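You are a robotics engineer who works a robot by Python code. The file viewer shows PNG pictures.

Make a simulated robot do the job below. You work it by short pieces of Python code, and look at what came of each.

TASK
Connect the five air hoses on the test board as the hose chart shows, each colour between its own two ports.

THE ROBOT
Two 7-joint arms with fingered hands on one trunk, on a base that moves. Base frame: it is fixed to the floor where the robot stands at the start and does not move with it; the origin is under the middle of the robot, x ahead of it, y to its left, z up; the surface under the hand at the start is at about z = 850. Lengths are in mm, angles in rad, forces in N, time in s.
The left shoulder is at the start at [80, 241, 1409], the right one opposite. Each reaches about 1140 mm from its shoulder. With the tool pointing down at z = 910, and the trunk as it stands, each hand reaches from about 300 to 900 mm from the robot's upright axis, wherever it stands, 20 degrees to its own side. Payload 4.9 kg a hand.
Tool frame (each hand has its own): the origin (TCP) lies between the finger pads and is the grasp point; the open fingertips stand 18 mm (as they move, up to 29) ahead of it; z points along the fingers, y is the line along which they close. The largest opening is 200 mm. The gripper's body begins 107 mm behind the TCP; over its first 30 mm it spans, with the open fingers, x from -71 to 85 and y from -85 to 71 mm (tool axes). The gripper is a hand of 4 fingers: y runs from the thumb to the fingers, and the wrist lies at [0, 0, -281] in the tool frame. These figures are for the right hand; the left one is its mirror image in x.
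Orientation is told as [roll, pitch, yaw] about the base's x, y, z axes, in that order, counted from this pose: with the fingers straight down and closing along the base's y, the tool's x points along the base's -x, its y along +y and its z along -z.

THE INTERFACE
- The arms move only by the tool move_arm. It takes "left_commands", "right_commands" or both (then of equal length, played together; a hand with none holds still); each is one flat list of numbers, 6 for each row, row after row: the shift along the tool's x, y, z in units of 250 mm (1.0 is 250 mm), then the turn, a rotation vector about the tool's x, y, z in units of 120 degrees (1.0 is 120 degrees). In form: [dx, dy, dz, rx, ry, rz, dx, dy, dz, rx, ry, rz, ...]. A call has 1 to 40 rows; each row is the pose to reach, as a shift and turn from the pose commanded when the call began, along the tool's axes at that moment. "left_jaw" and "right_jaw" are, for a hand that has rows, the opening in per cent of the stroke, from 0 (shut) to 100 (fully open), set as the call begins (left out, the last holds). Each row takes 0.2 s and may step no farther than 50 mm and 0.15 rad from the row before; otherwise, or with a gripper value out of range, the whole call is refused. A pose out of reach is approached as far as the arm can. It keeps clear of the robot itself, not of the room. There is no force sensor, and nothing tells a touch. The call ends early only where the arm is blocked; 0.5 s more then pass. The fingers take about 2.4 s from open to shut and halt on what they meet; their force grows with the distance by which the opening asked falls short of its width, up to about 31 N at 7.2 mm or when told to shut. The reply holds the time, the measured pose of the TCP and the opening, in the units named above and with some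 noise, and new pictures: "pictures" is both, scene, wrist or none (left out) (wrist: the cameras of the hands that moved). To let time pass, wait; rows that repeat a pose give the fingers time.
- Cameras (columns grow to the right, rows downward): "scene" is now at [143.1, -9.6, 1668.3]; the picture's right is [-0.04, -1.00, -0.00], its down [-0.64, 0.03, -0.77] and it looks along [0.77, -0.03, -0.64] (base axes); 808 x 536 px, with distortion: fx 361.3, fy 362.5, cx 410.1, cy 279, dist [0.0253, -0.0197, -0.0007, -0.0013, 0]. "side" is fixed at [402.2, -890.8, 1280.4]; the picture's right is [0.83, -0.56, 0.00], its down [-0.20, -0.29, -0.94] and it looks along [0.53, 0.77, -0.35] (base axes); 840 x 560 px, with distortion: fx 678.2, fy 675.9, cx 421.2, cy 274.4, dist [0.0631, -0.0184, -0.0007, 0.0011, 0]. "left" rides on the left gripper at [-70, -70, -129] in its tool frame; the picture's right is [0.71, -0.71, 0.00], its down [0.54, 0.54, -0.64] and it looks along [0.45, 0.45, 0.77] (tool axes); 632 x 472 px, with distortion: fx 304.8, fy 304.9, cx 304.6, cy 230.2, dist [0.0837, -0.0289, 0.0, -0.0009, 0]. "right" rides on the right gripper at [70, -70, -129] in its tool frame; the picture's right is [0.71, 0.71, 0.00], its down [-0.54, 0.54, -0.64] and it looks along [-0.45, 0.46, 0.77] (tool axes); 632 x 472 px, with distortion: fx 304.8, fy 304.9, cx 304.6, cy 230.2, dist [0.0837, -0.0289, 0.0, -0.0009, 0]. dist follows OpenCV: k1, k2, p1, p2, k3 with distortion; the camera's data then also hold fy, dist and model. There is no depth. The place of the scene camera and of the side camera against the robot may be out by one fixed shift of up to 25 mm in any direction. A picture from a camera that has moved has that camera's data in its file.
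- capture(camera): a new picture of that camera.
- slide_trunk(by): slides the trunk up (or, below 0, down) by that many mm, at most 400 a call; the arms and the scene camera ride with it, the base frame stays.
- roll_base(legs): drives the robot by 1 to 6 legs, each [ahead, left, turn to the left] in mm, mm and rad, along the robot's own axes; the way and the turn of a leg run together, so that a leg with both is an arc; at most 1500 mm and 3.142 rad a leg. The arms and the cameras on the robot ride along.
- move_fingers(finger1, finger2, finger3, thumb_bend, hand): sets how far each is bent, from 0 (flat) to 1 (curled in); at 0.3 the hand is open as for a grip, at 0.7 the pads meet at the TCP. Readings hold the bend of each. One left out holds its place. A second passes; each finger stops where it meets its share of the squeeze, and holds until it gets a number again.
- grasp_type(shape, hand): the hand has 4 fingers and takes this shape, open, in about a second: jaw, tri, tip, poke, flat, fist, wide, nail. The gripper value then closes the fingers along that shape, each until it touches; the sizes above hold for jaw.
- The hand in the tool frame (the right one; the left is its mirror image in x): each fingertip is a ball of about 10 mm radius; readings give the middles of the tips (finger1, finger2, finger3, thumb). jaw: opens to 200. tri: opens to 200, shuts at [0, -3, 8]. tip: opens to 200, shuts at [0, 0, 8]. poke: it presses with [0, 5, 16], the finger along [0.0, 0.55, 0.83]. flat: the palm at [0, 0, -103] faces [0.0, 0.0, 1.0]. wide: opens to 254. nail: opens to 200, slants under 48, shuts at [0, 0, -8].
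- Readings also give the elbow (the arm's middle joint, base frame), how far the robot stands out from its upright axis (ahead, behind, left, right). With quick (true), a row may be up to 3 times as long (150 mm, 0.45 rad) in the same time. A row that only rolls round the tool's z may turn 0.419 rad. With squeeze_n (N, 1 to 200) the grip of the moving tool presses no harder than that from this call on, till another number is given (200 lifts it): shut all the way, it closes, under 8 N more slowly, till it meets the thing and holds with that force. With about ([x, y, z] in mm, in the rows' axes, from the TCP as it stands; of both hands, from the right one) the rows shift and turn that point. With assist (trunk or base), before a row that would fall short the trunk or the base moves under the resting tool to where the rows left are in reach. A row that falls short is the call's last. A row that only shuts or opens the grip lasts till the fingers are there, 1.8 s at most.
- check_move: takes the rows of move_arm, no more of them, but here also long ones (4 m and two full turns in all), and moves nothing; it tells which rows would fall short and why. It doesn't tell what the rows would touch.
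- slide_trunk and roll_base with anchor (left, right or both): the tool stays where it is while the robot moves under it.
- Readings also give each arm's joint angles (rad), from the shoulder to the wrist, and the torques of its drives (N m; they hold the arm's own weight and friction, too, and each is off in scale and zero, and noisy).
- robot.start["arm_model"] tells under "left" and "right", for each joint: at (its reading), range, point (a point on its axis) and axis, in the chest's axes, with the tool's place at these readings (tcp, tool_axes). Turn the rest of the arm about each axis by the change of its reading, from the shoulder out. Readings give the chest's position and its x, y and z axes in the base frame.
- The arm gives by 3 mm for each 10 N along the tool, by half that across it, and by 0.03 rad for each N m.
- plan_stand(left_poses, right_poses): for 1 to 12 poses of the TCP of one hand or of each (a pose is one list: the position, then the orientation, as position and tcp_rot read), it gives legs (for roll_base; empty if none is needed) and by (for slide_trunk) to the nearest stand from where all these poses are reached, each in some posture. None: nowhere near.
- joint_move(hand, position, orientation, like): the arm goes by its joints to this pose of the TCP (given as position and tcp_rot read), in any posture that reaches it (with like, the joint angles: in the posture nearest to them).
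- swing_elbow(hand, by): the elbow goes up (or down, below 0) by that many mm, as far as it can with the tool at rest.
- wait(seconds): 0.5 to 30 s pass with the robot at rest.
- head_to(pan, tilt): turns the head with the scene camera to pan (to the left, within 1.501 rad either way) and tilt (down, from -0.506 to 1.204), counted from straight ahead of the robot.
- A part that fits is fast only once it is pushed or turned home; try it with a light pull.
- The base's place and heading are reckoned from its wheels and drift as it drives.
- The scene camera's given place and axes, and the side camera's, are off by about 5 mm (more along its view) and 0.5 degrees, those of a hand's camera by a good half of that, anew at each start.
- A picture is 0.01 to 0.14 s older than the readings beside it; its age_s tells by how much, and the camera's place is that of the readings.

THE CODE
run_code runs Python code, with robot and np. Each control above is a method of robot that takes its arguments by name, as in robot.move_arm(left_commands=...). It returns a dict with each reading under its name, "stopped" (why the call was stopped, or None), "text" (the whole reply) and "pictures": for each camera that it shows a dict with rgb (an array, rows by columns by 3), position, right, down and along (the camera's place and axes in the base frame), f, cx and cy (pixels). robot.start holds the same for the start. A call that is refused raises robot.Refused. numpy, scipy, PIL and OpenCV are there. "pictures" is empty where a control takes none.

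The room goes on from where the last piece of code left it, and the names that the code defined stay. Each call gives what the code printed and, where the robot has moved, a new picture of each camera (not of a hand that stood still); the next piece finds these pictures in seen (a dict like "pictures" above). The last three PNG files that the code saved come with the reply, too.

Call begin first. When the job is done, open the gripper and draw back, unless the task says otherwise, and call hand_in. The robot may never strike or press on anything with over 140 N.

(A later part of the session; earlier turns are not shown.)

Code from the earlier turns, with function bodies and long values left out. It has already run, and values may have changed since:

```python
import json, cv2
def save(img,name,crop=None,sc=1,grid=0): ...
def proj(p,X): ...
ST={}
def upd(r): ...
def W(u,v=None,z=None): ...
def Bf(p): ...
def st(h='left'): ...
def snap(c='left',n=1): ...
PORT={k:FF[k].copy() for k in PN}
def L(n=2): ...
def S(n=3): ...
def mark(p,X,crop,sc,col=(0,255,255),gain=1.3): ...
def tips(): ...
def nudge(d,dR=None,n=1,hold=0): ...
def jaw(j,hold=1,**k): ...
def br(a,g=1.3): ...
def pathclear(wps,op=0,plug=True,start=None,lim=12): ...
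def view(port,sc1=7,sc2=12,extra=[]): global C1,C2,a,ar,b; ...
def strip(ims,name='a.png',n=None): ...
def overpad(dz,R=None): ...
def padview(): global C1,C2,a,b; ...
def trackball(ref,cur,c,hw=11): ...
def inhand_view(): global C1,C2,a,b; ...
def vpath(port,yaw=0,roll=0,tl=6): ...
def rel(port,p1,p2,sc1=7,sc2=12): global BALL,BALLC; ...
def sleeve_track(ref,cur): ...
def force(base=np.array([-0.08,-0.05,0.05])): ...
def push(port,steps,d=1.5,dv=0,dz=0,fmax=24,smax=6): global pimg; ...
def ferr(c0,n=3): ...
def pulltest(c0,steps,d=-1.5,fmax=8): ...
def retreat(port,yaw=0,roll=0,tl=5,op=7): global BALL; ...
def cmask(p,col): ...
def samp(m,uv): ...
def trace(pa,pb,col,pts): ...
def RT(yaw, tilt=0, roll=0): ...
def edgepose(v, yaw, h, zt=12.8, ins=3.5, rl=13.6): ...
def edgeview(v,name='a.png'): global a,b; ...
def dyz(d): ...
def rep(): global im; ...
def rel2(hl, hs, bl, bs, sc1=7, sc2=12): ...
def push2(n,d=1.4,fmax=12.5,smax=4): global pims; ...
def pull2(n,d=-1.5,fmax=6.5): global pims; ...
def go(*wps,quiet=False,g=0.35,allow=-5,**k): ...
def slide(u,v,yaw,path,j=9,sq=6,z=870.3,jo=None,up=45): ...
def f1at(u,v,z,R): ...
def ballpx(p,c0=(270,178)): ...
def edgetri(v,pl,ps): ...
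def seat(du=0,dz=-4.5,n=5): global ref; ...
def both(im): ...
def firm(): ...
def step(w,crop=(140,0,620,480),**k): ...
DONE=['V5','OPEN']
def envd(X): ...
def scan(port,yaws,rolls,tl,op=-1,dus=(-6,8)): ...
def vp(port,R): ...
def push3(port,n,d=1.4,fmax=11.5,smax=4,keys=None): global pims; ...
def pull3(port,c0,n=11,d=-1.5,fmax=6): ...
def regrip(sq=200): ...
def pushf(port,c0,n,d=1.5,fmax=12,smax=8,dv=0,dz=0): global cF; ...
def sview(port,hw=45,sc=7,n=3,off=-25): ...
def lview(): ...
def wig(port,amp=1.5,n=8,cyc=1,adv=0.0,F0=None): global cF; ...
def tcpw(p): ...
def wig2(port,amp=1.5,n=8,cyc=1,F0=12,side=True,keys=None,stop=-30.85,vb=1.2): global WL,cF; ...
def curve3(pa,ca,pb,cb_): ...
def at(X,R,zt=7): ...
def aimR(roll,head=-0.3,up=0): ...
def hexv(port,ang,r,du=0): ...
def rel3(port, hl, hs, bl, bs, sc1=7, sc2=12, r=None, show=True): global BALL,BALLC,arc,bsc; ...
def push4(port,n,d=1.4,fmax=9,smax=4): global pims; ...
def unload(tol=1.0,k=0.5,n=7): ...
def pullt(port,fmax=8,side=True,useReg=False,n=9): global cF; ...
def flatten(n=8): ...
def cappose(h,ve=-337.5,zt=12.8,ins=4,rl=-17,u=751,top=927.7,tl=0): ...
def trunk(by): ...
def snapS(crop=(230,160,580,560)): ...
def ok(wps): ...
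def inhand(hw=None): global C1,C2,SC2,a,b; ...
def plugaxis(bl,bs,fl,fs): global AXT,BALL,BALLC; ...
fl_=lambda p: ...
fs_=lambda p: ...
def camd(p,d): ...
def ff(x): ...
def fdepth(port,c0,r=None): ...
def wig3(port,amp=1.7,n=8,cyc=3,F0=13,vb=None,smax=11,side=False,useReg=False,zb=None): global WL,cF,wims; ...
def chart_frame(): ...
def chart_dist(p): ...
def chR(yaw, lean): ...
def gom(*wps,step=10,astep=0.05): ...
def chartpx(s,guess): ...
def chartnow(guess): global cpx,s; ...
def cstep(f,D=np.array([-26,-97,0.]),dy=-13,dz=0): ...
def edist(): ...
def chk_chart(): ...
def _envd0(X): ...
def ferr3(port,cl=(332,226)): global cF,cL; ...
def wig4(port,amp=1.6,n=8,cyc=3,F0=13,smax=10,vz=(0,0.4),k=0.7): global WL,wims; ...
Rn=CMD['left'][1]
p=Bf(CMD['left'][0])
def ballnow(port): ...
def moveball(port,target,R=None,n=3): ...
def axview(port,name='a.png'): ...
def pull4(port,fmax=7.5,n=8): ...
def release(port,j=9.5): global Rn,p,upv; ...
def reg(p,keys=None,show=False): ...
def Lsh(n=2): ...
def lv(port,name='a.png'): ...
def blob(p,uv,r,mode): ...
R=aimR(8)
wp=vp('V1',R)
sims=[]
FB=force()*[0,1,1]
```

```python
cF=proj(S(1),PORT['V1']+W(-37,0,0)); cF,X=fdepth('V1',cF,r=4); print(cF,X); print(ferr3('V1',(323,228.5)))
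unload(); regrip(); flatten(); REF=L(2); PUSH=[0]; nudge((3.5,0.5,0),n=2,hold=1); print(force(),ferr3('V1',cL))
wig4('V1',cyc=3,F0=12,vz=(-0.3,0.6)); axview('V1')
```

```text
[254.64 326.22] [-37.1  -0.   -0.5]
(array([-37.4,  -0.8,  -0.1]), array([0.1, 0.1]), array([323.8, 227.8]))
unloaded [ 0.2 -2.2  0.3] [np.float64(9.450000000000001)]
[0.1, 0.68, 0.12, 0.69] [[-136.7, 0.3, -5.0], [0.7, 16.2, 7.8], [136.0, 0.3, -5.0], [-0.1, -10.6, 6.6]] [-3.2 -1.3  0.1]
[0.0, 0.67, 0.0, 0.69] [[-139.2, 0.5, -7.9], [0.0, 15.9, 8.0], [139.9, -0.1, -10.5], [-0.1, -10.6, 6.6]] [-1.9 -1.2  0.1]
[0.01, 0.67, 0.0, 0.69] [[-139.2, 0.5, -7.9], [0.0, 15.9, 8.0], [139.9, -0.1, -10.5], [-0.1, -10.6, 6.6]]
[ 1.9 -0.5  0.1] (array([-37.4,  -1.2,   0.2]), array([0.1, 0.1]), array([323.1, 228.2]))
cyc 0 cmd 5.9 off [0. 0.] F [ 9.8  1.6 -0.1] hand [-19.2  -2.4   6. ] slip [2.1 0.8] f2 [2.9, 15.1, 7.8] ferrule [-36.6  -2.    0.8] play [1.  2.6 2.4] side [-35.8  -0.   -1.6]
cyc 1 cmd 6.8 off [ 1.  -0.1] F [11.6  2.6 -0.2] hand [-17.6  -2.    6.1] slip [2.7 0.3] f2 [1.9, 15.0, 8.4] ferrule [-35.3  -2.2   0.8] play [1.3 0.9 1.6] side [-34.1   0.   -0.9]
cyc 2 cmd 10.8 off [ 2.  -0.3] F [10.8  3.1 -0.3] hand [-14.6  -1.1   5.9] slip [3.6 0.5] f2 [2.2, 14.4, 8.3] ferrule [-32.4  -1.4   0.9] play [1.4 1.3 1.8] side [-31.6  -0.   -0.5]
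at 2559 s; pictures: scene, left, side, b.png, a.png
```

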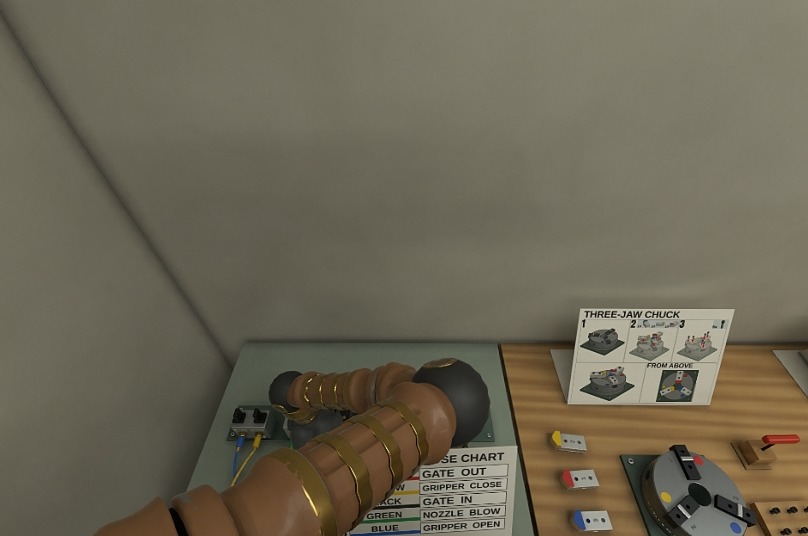

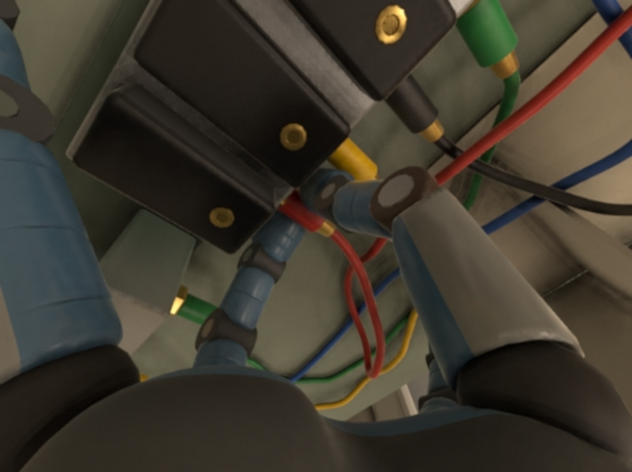

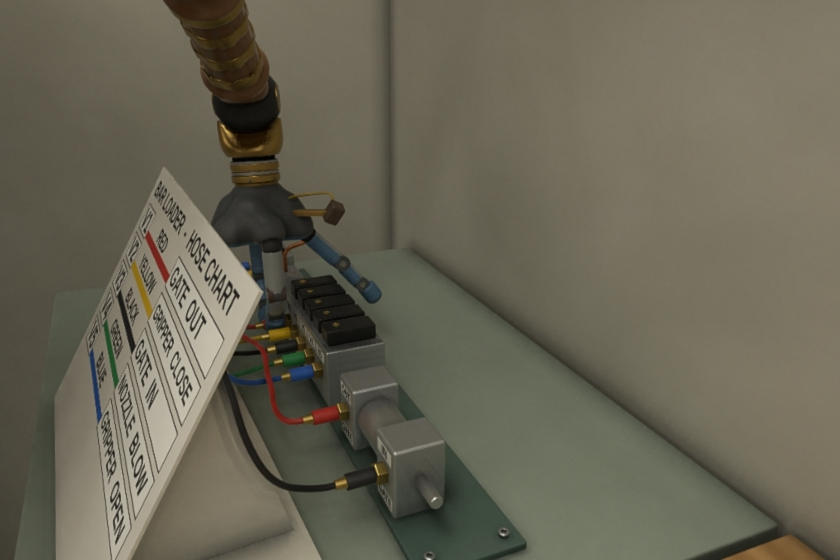

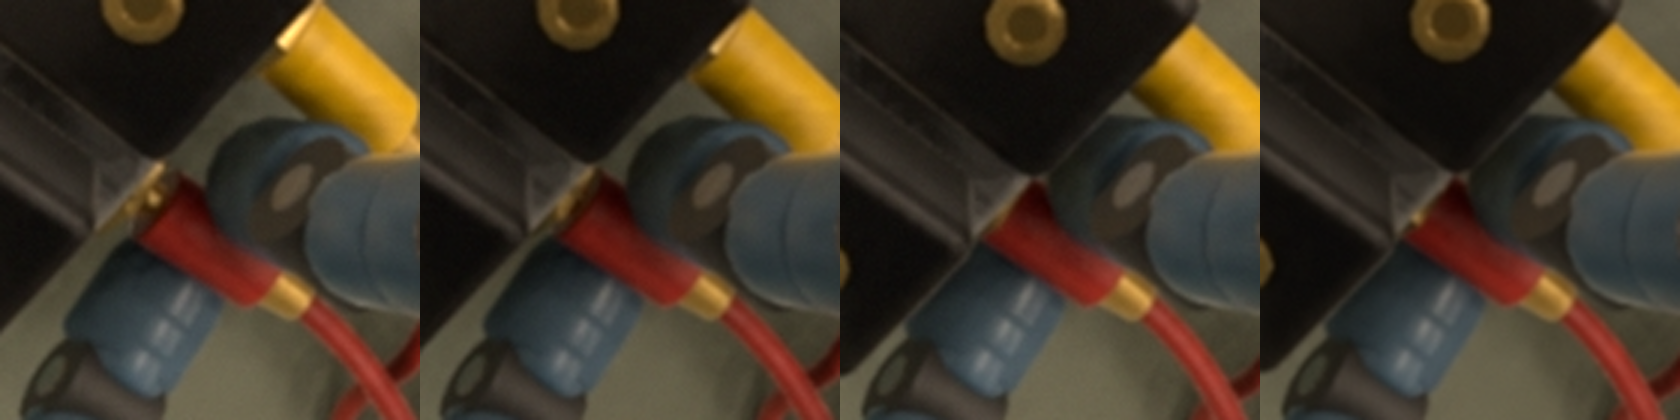

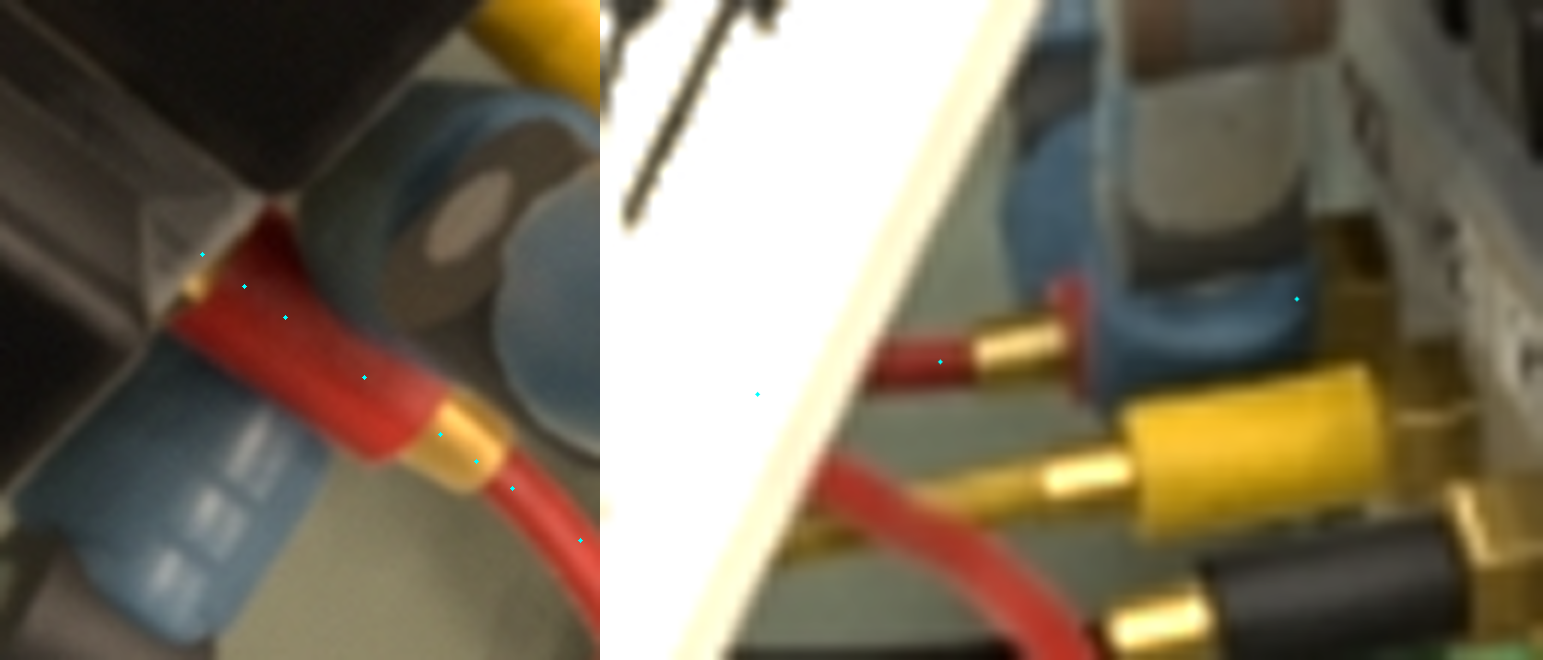

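```python
wig4('V1',cyc=2,F0=13,vz=(-0.6,0.7),amp=1.4); axview('V1'); pull4('V1')
```

```text
cyc 0 cmd 11.4 off [0. 0.] F [12.9  3.4 -0.4] hand [-13.6  -0.4   6.1] slip [3.9 0.3] f2 [3.4, 14.6, 8.5] ferrule [-31.7  -0.8   0.7] play [0.2 0.2 0.3] side [-31.3   0.    0.1]
cyc 1 cmd 11.7 off [ 0.1 -0. ] F [12.9  3.5 -0.4] hand [-13.2  -0.4   6. ] slip [4.1 0.6] f2 [3.1, 15.2, 7.8] ferrule [-31.6  -0.8   0.8] play [0.1 0.1 0.2] side [-31.3   0.    0.1]
unloaded [ 0.1 -1.1  0.2] [np.float64(3.7449999999999966)]
unl [ 0.4 -0.1]
cmd 2.3 F [-2.9 -1.3  0.1] ferrule moved [ 0.4 -0.1]
cmd 0.9 F [-4.  -1.4  0.1] ferrule moved [ 0.4 -0.1]
cmd -0.5 F [-7.1 -2.7  0.2] ferrule moved [0.1 0. ]
cmd -1.9 F [-9.2 -3.2  0.2] ferrule moved [ 0.2 -0.2]
unloaded [-0.6 -0.5  0.1] [np.float64(4.294999999999996)]
unl [-0. -0.]
at 2576 s; pictures: scene, side, a.png, b.png
```

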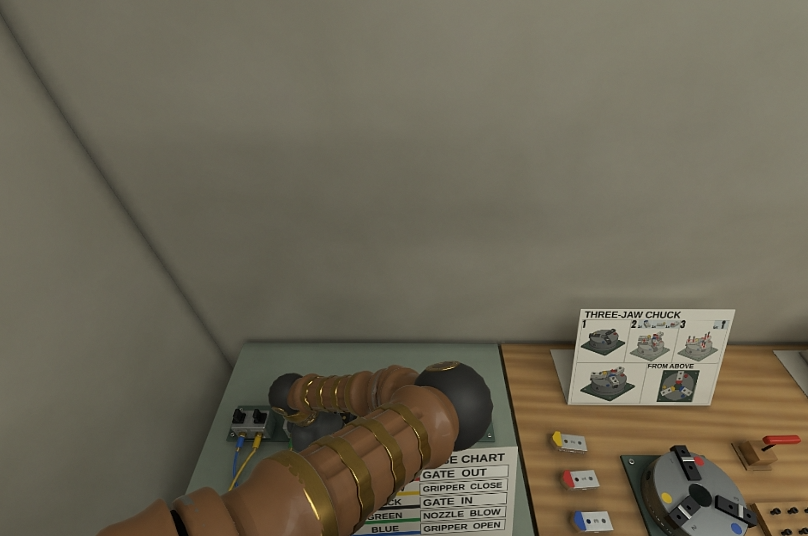

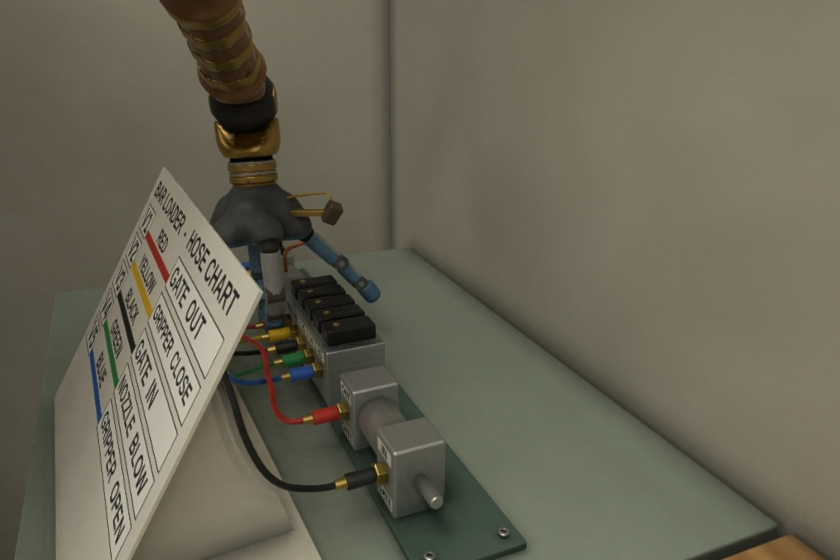

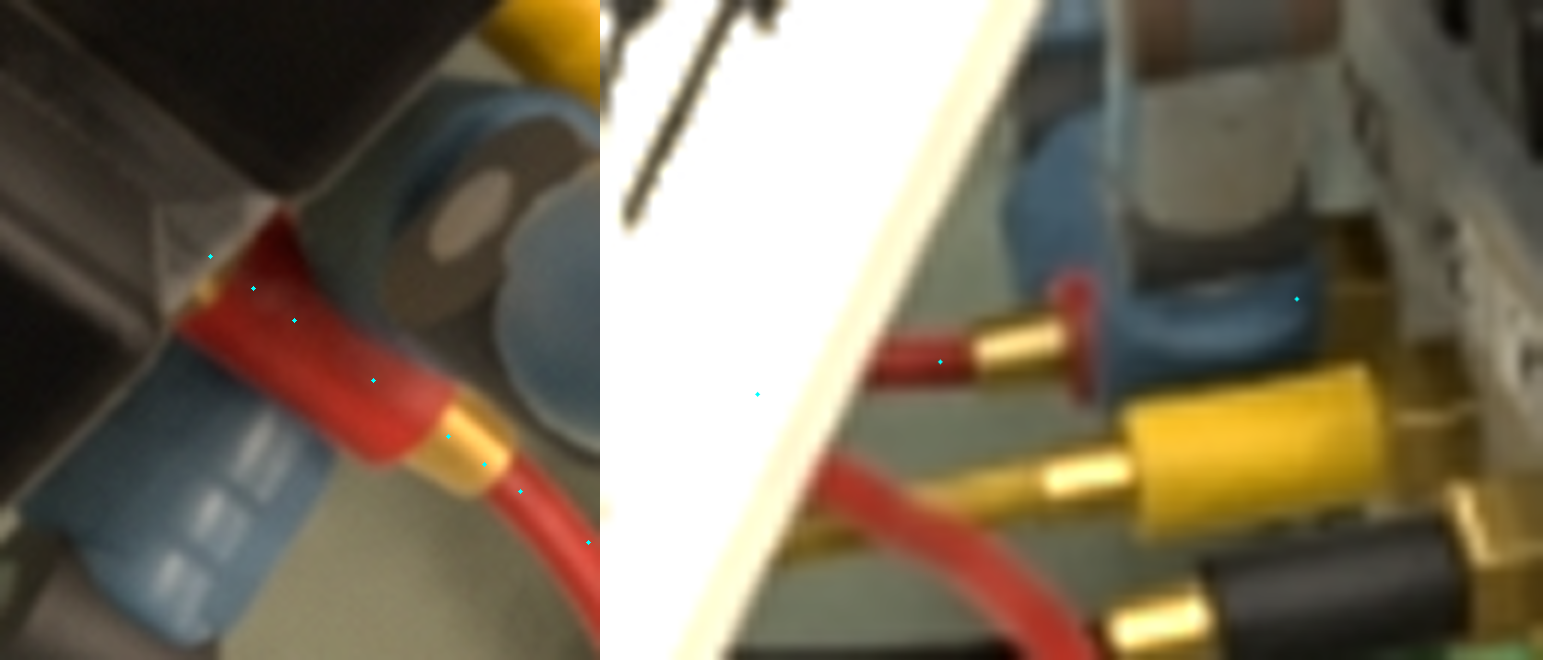

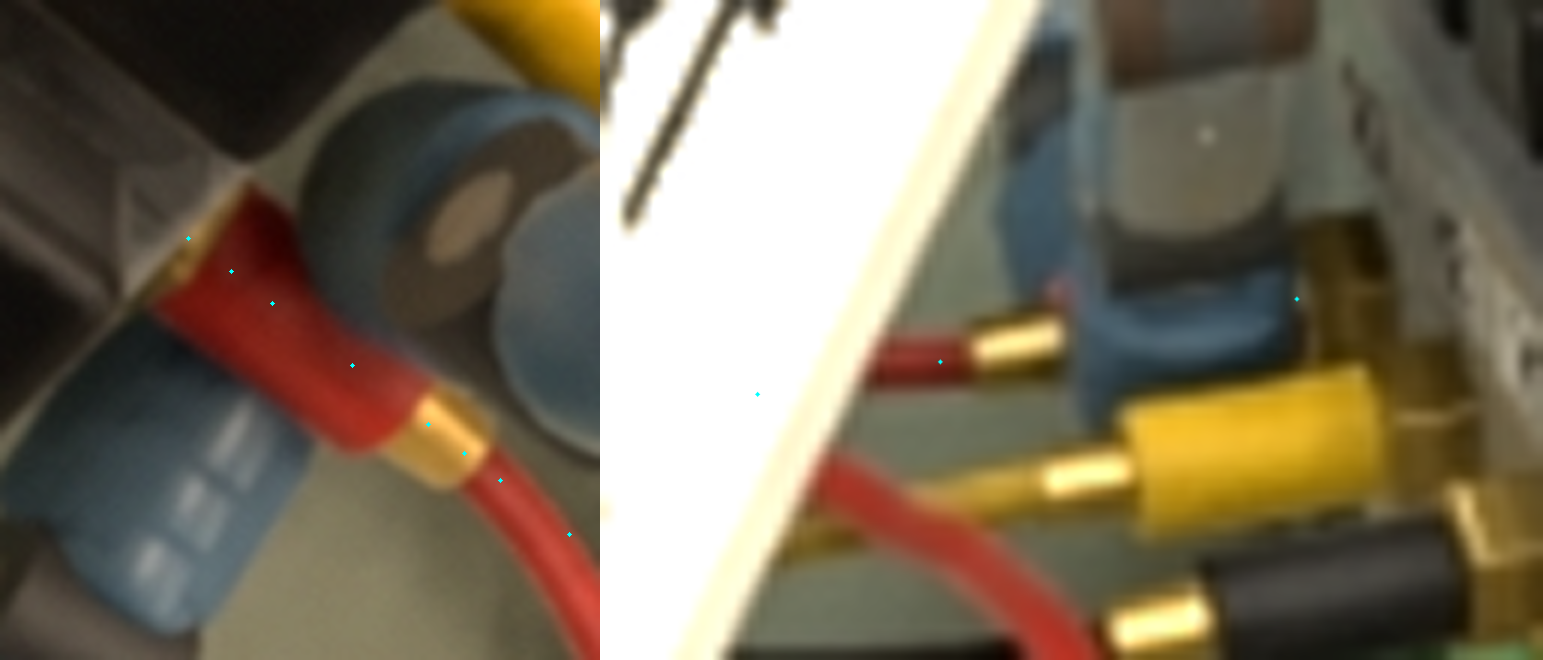

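```python
release('V1',j=9); DONE.append('V1')
wr=[(p+np.array(o),Rn) for o in ([-1,2,14],[1,5,34],[14,7,56],[36,8,78],[70,8,95])]
pathclear(wr,op=9,plug=False); print(fdepth('V1',cF,r=4),edist())
```

```text
w 18.3 [0.0, 0.66, 0.0, 0.66] [[-145.0, -0.3, -13.2], [-0.2, 19.1, 7.3], [146.1, -0.2, -12.8], [0.1, -17.9, 7.4]]
[-1.  -1.3  0.2] [[-0.2, 19.1, 7.3], [-0.1, -18.7, 9.3]]
[-0.1 -0.9  0.1] [[-0.2, 19.1, 7.3], [-0.1, -18.7, 9.3]]
[-0.4 -1.1  0.2] [[-0.2, 19.1, 7.3], [-0.1, -18.7, 9.3]]
w 26.2 [0.0, 0.65, 0.0, 0.65] [[-145.0, -0.3, -13.2], [0.3, 23.3, 8.2], [146.1, -0.2, -12.8], [0.0, -23.2, 8.5]]
[700.6  41.6 929.5] {'pinch-nbV2': 9.4, 'pinch-nbV1': 11.8}
[702.6  44.6 949.5] {}
[715.6  46.6 971.5] {}
[737.6  47.6 993.5] {}
[ 771.6   47.6 1010.5] {}
(array([258.77, 325.25]), array([-31.7,  -0. ,  -0.2])) 389
at 2582 s; pictures: scene, left, side
```

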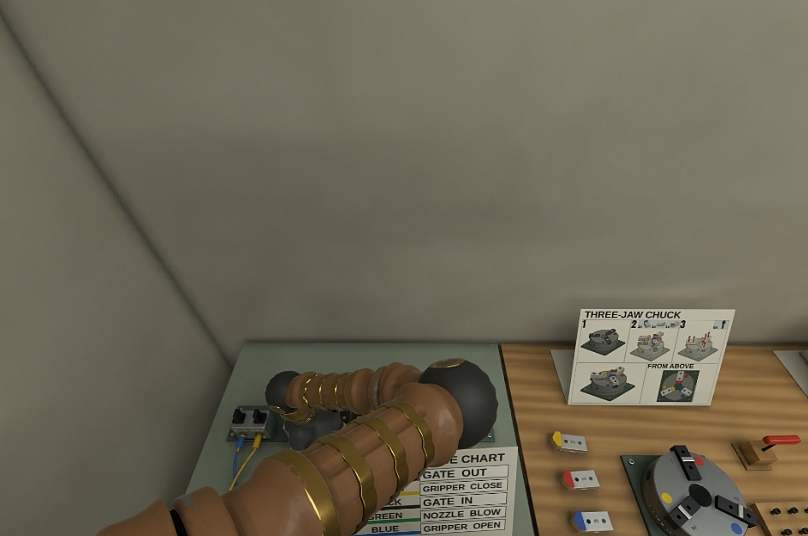

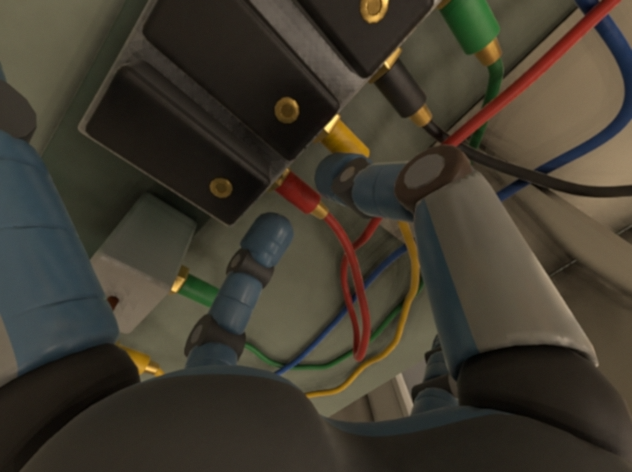

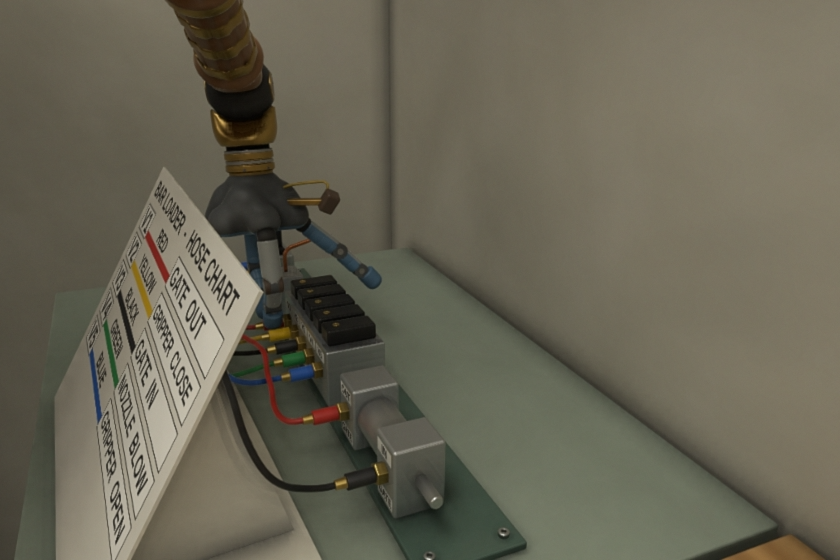

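```python
lims=[]
for w in wr: go(w,step=15); lims.append(br(L(1)['rgb'],1.4)); print(force())
save(np.vstack([np.hstack(lims[:2]),np.hstack(lims[2:4])]),'b.png'); chk_chart()
s=S(6); save(mark(s,[],(225,245,405,505),4,gain=1.6),'a.png')
```

```text
uvz [701.7  40.4 929.6] rpy [-8.  -1.1 -1.4] q [-0.91  1.17  2.32  1.81 -0.84 -1.16  0.26] elb [ 560. -227. 1443.] {'fore': 86, 'upper': 263, 'wrist': 58, 'palm': 45, 'cam': 144} t 2582.5
[ 0.1 -0.7  0.1]
uvz [702.8  45.8 950.2] rpy [-7.9 -1.1 -1.4] q [-0.9   1.2   2.31  1.86 -0.86 -1.18  0.24] elb [ 564. -234. 1458.] {'fore': 103, 'upper': 276, 'wrist': 60, 'palm': 37, 'cam': 140} t 2583.4
[-0.9 -1.1  0.1]
uvz [715.1  48.3 971.5] rpy [-8.  -1.  -1.4] q [-0.9   1.23  2.27  1.87 -0.9  -1.2   0.25] elb [ 570. -233. 1469.] {'fore': 126, 'upper': 287, 'wrist': 73, 'palm': 43, 'cam': 150} t 2584.3
[-0.6 -1.   0.1]
uvz [738.   46.6 993.6] rpy [-8.  -1.  -1.4] q [-0.88  1.26  2.22  1.87 -0.96 -1.22  0.28] elb [ 584. -231. 1481.] {'fore': 156, 'upper': 301, 'wrist': 99, 'palm': 63, 'cam': 173} t 2585.3
[-0.2 -0.9  0.1]
uvz [ 771.3   47.6 1010.7] rpy [-8.  -1.  -1.4] q [-0.85  1.28  2.17  1.82 -1.02 -1.23  0.34] elb [ 589. -223. 1496.] {'fore': 191, 'upper': 310, 'wrist': 136, 'palm': 98, 'cam': 209} t 2586.4
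[-0.6 -1.7  0.2]
chart [[163.1999969482422, 166.10000610351562], [259.0, 291.0]] [ 597.   34. 1116.] [ 619. -388. 1116.]
at 2586 s; pictures: scene, left, side, b.png, a.png
```

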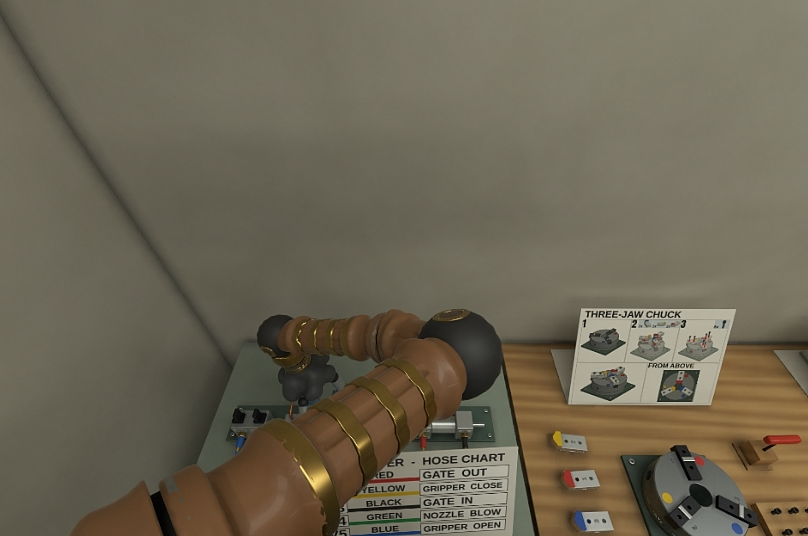

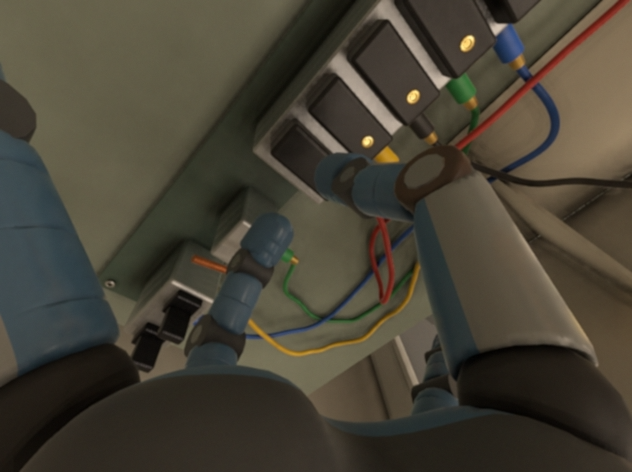

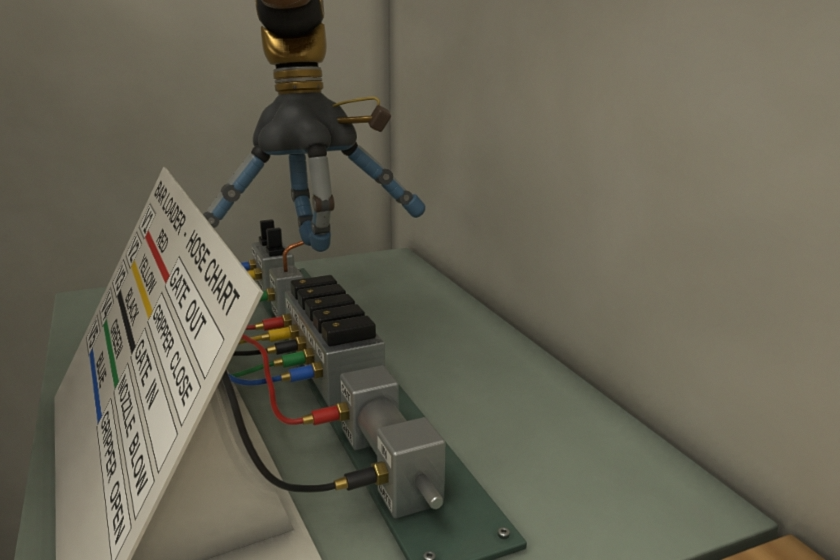

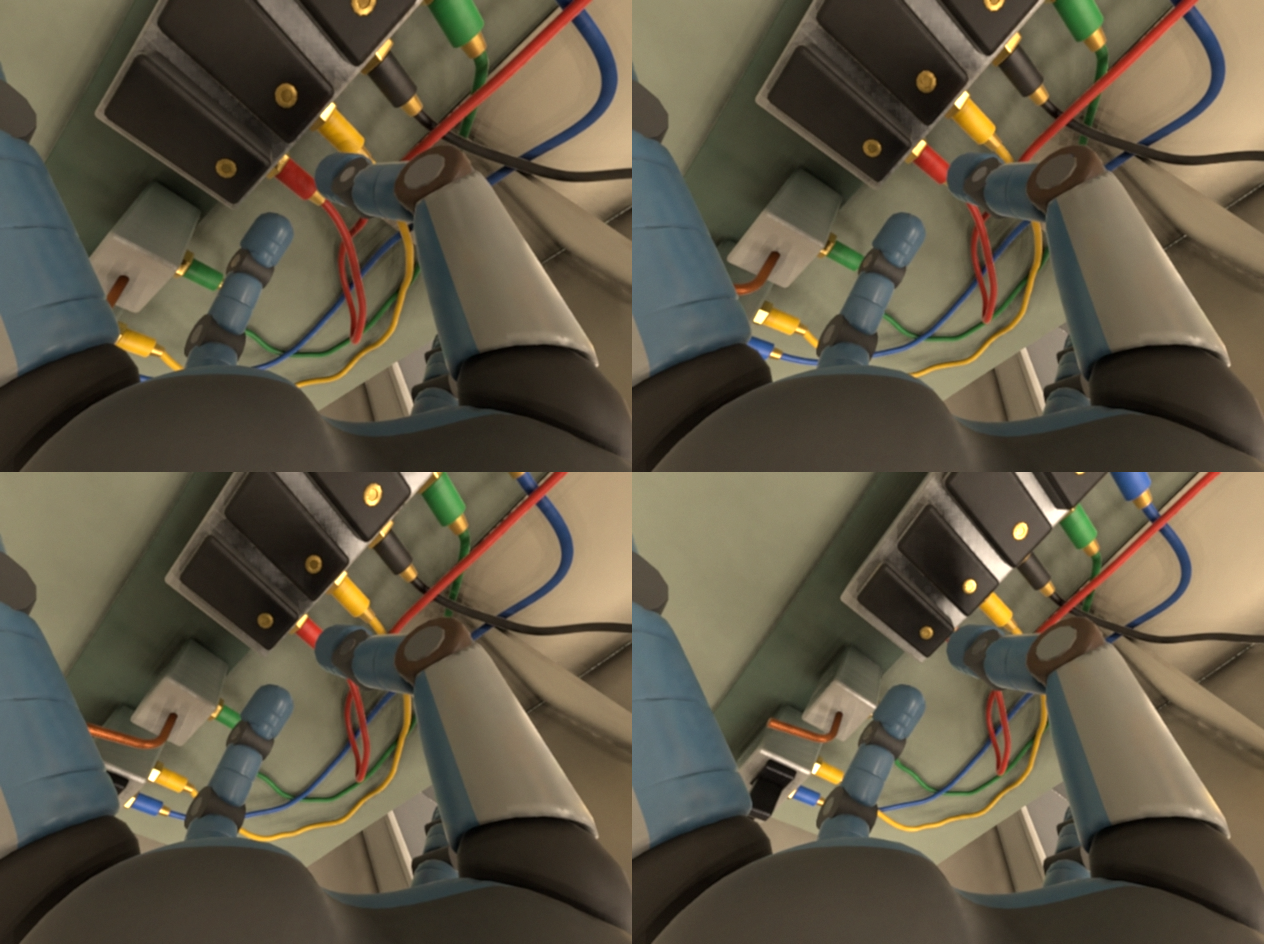

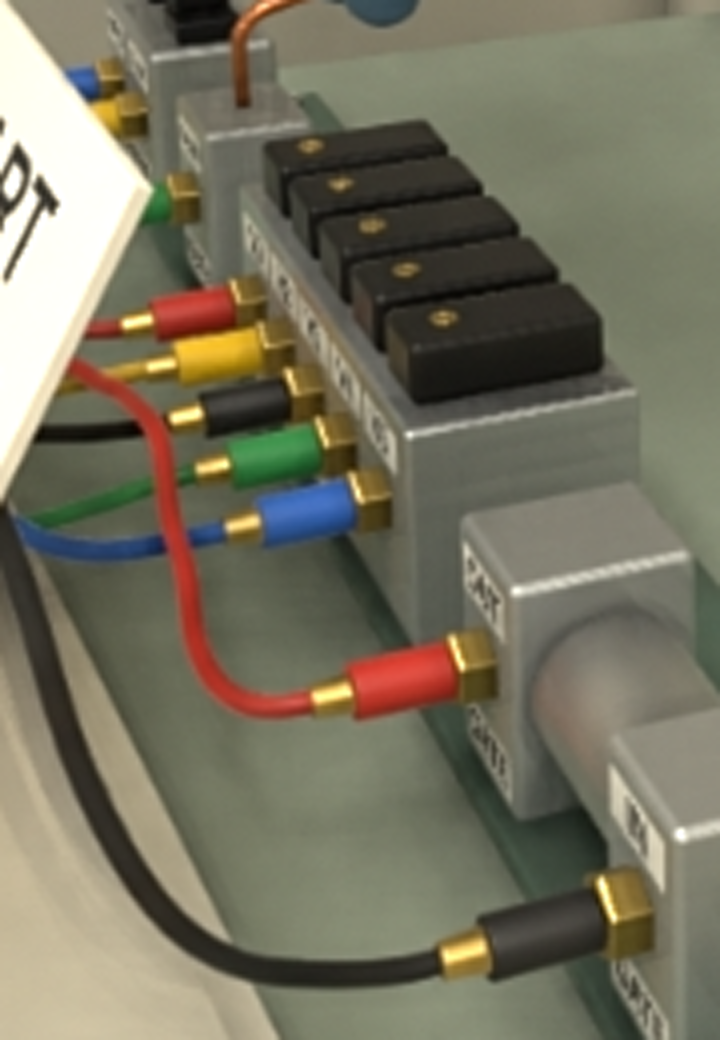

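```python
wps=[((800,120,1080),RT(0,0,0)),((760,230,1100),RT(-45,0,0)),((660,270,1070),RT(-95,0,0)),((630,275,985),RT(-100,0,0))]
pathclear(wps,op=9,plug=False,lim=45); ok(wps)
for w in wps[:3]: go(w); print(edist())
save(br(L(3)['rgb'],1.5),'a.png')
```

```text
[ 800  120 1080] {}
[ 760  230 1100] {}
[ 660  270 1070] {}
[630 275 985] {}
[[800, 120, 1080], [760, 230, 1100], [660, 270, 1070], [630, 275, 985]] every row is in reach
uvz [ 799.9  120.5 1079.3] rpy [-0.2  0.1  0.1] q [-0.8   1.32  2.02  1.85 -1.18 -1.23  0.4 ] elb [ 612. -216. 1512.] {'fore': 265, 'upper': 329, 'wrist': 206, 'palm': 160, 'cam': 256} t 2587.6
401
uvz [ 759.9  231.3 1101.1] rpy [ -0.2   0.1 -45. ] q [-0.68  1.17  1.88  1.92 -1.08 -1.44 -0.56] elb [ 629. -155. 1456.] {'fore': 261, 'upper': 271, 'wrist': 248, 'palm': 201, 'cam': 189} t 2589.3
467
uvz [ 660.   269.1 1069.9] rpy [ -0.1   0.2 -95. ] q [-0.74  0.9   1.92  2.06 -0.82 -1.63 -1.51] elb [ 567. -135. 1353.] {'fore': 183, 'upper': 174, 'wrist': 227, 'palm': 183, 'cam': 166} t 2591.3
489
at 2591 s; pictures: scene, left, side, a.png
```

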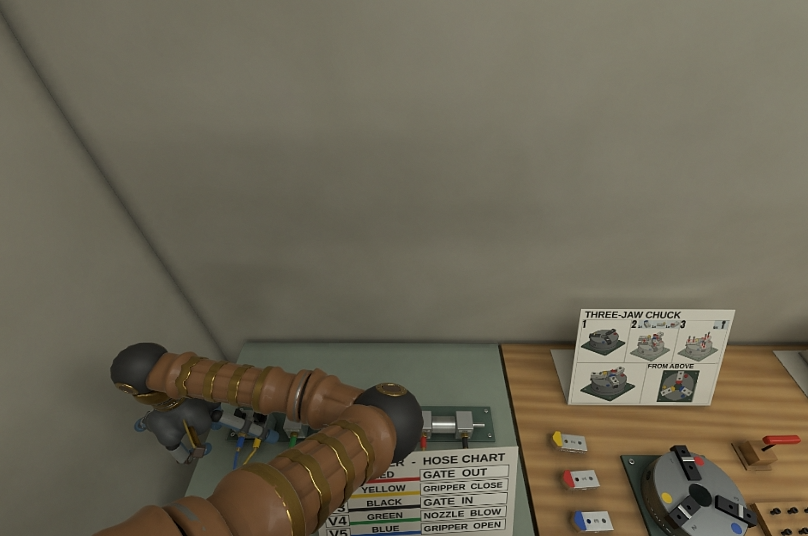

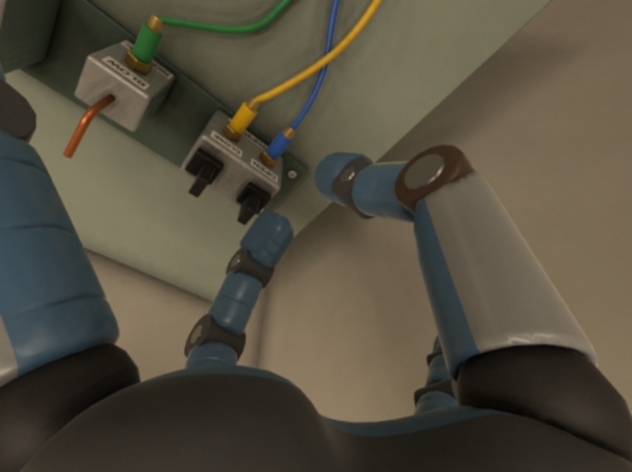

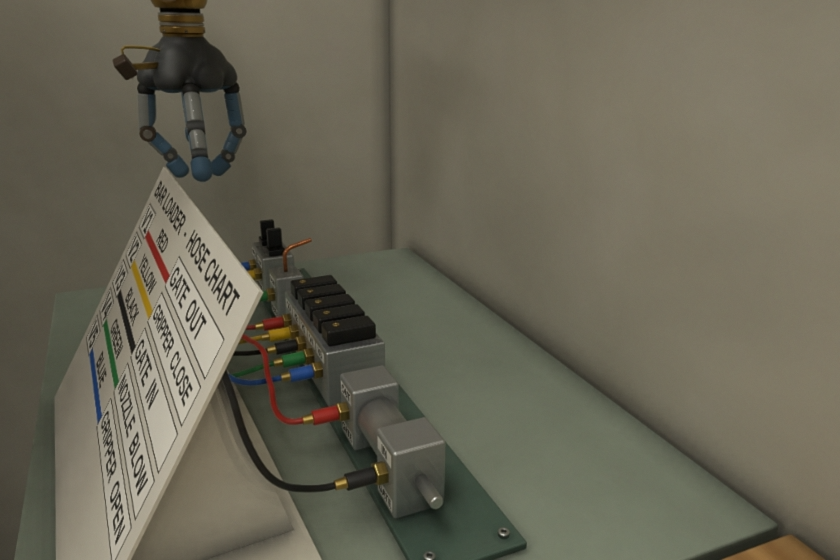

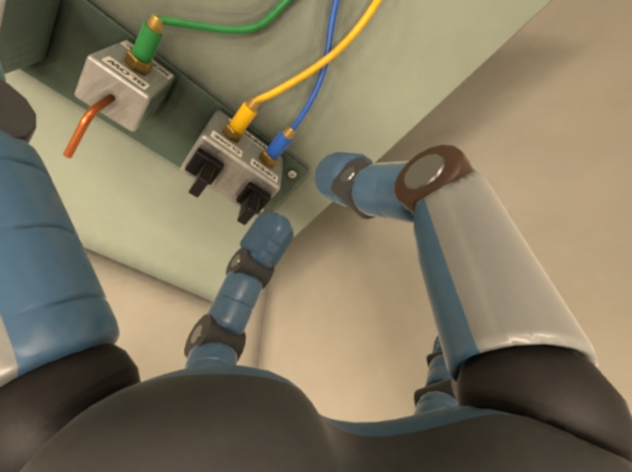

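```python
l=L(8); im=br(l['rgb'],1.5)
M=cv2.getRotationMatrix2D((195,115),180+33,6); M[:,2]+=np.array([800-195,400-115])
save(cv2.warpAffine(im,M,(1600,800),flags=cv2.INTER_CUBIC),'a.png')
```

```text
at 2591 s; pictures: a.png
```

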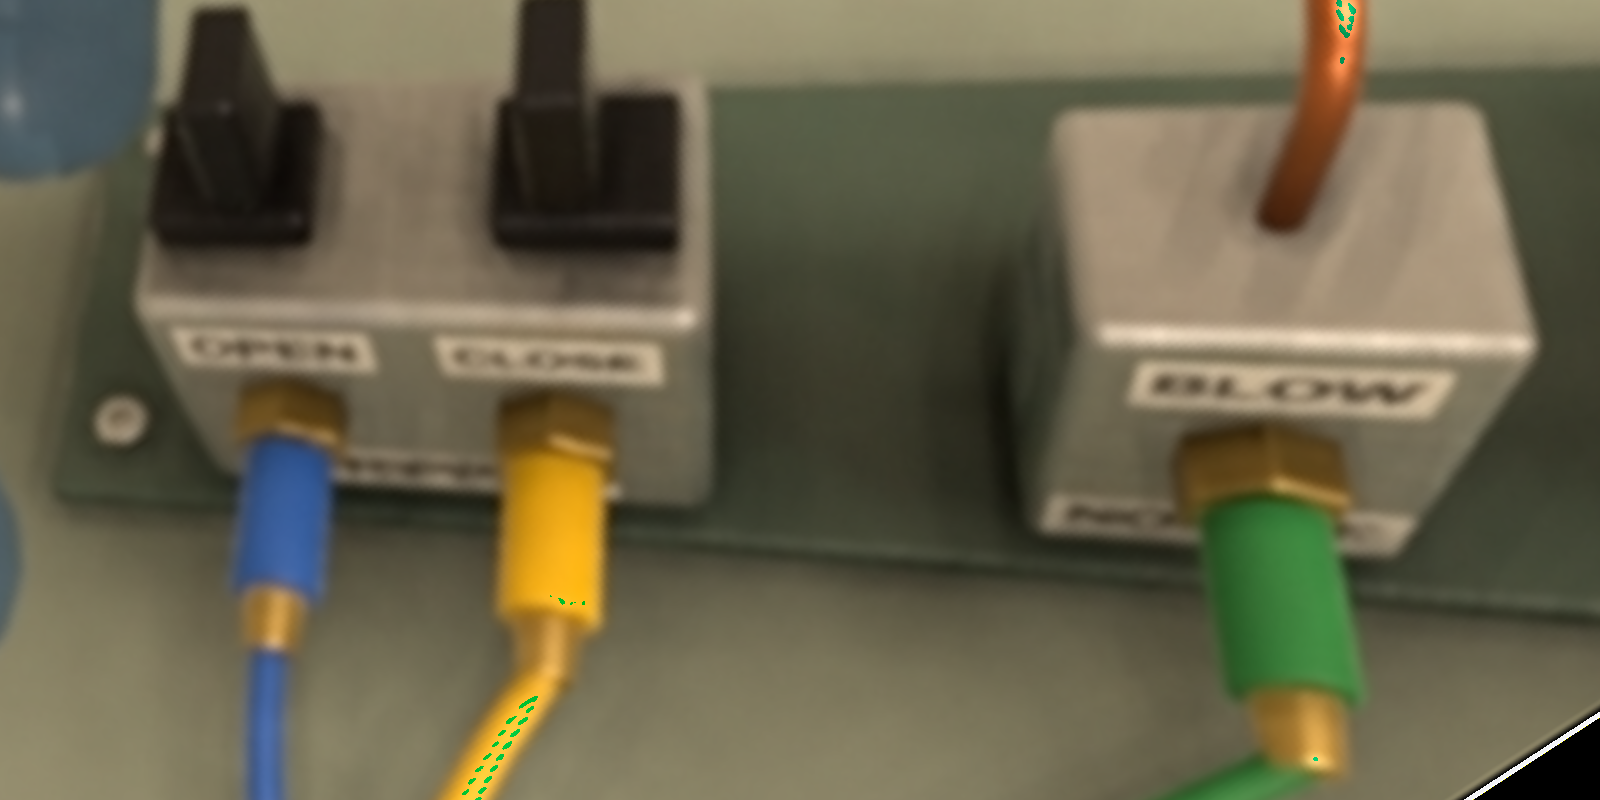

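```python
wps=[((660,260,1200),RT(-70,0,0)),((600,250,1300),RT(-30,0,0))]
pathclear(wps,op=9,plug=False,lim=45); ok(wps)
for w in wps: go(w); print(edist())
jaw(100,10); upd(robot.wait(seconds=3)); st(); print(ST['left_gripper_width'],ST['right_gripper_width'],Bf(ST['right_position']).round())
chk_chart()
s=S(6); sc=snap('scene',3)
save(mark(s,[],(225,245,405,505),4,gain=1.6),'a.png')
REDMODE=True
for k,r_ in (('V1',4),('V2',3),('V3',4),('V4',4),('V5',4),('OUT',5),('IN',6)):
    REDMODE = k in ('V1','OUT')
    print(k,fdepth(k,proj(s,PORT[k]+W(-31,0,0)),r=r_))
s0=robot.start['pictures']['side']['rgb']; save(np.hstack([s0,s['rgb'].astype(np.uint8)]),'b.png')
```

```text
[ 660  260 1200] {}
[ 600  250 1300] {}
[[660, 260, 1200], [600, 250, 1300]] every row is in reach
uvz [ 659.7  260.4 1200.2] rpy [  0.2  -0.1 -69.6] q [-0.68  1.09  1.75  2.25 -1.08 -1.74 -1.22] elb [ 619. -148. 1433.] {'fore': 263, 'upper': 248, 'wrist': 298, 'palm': 242, 'cam': 226} t 2592.8
475
uvz [ 600.2  249.6 1299.5] rpy [  0.2   0.1 -30.1] q [-0.64  1.33  1.66  2.46 -1.35 -1.71 -0.78] elb [ 664. -156. 1532.] {'fore': 366, 'upper': 351, 'wrist': 365, 'palm': 305, 'cam': 307} t 2594.6
467
w 199.3 [0.0, 0.3, 0.0, 0.3] [[-145.0, -0.3, -13.2], [0.4, 109.7, 8.0], [145.9, -0.4, -13.6], [-0.1, -109.9, 8.2]]
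uvz [ 600.3  249.9 1299.5] rpy [  0.1   0.1 -30.1] q [-0.63  1.33  1.66  2.46 -1.35 -1.71 -0.79] elb [ 662. -154. 1533.] {'fore': 366, 'upper': 351, 'wrist': 366, 'palm': 305, 'cam': 307} t 2601.6
199.3 61.4 [ 553. -726. 1591.]
chart [[163.3000030517578, 166.0], [259.0, 291.0]] [ 597.   35. 1116.] [ 619. -388. 1116.]
V1 (array([258.98, 325.06]), array([-31.4,   0. ,   0. ]))
V2 (array([265.41, 335.67]), array([-30.5,  -0. ,   0.8]))
V3 (array([271.12, 348.57]), array([-31.2,   0. ,  -0.1]))
V4 (array([277.93, 361.13]), array([-31. ,   0. ,   0.6]))
V5 (array([285.36, 375.61]), array([-30.9,   0. ,   0.1]))
OUT (array([307.73, 418.16]), array([-30.5,   0. ,   0.8]))
IN (array([340.63, 482.63]), array([-30.1,   0. ,  -0.1]))
at 2602 s; pictures: scene, left, side, a.png, b.png
```

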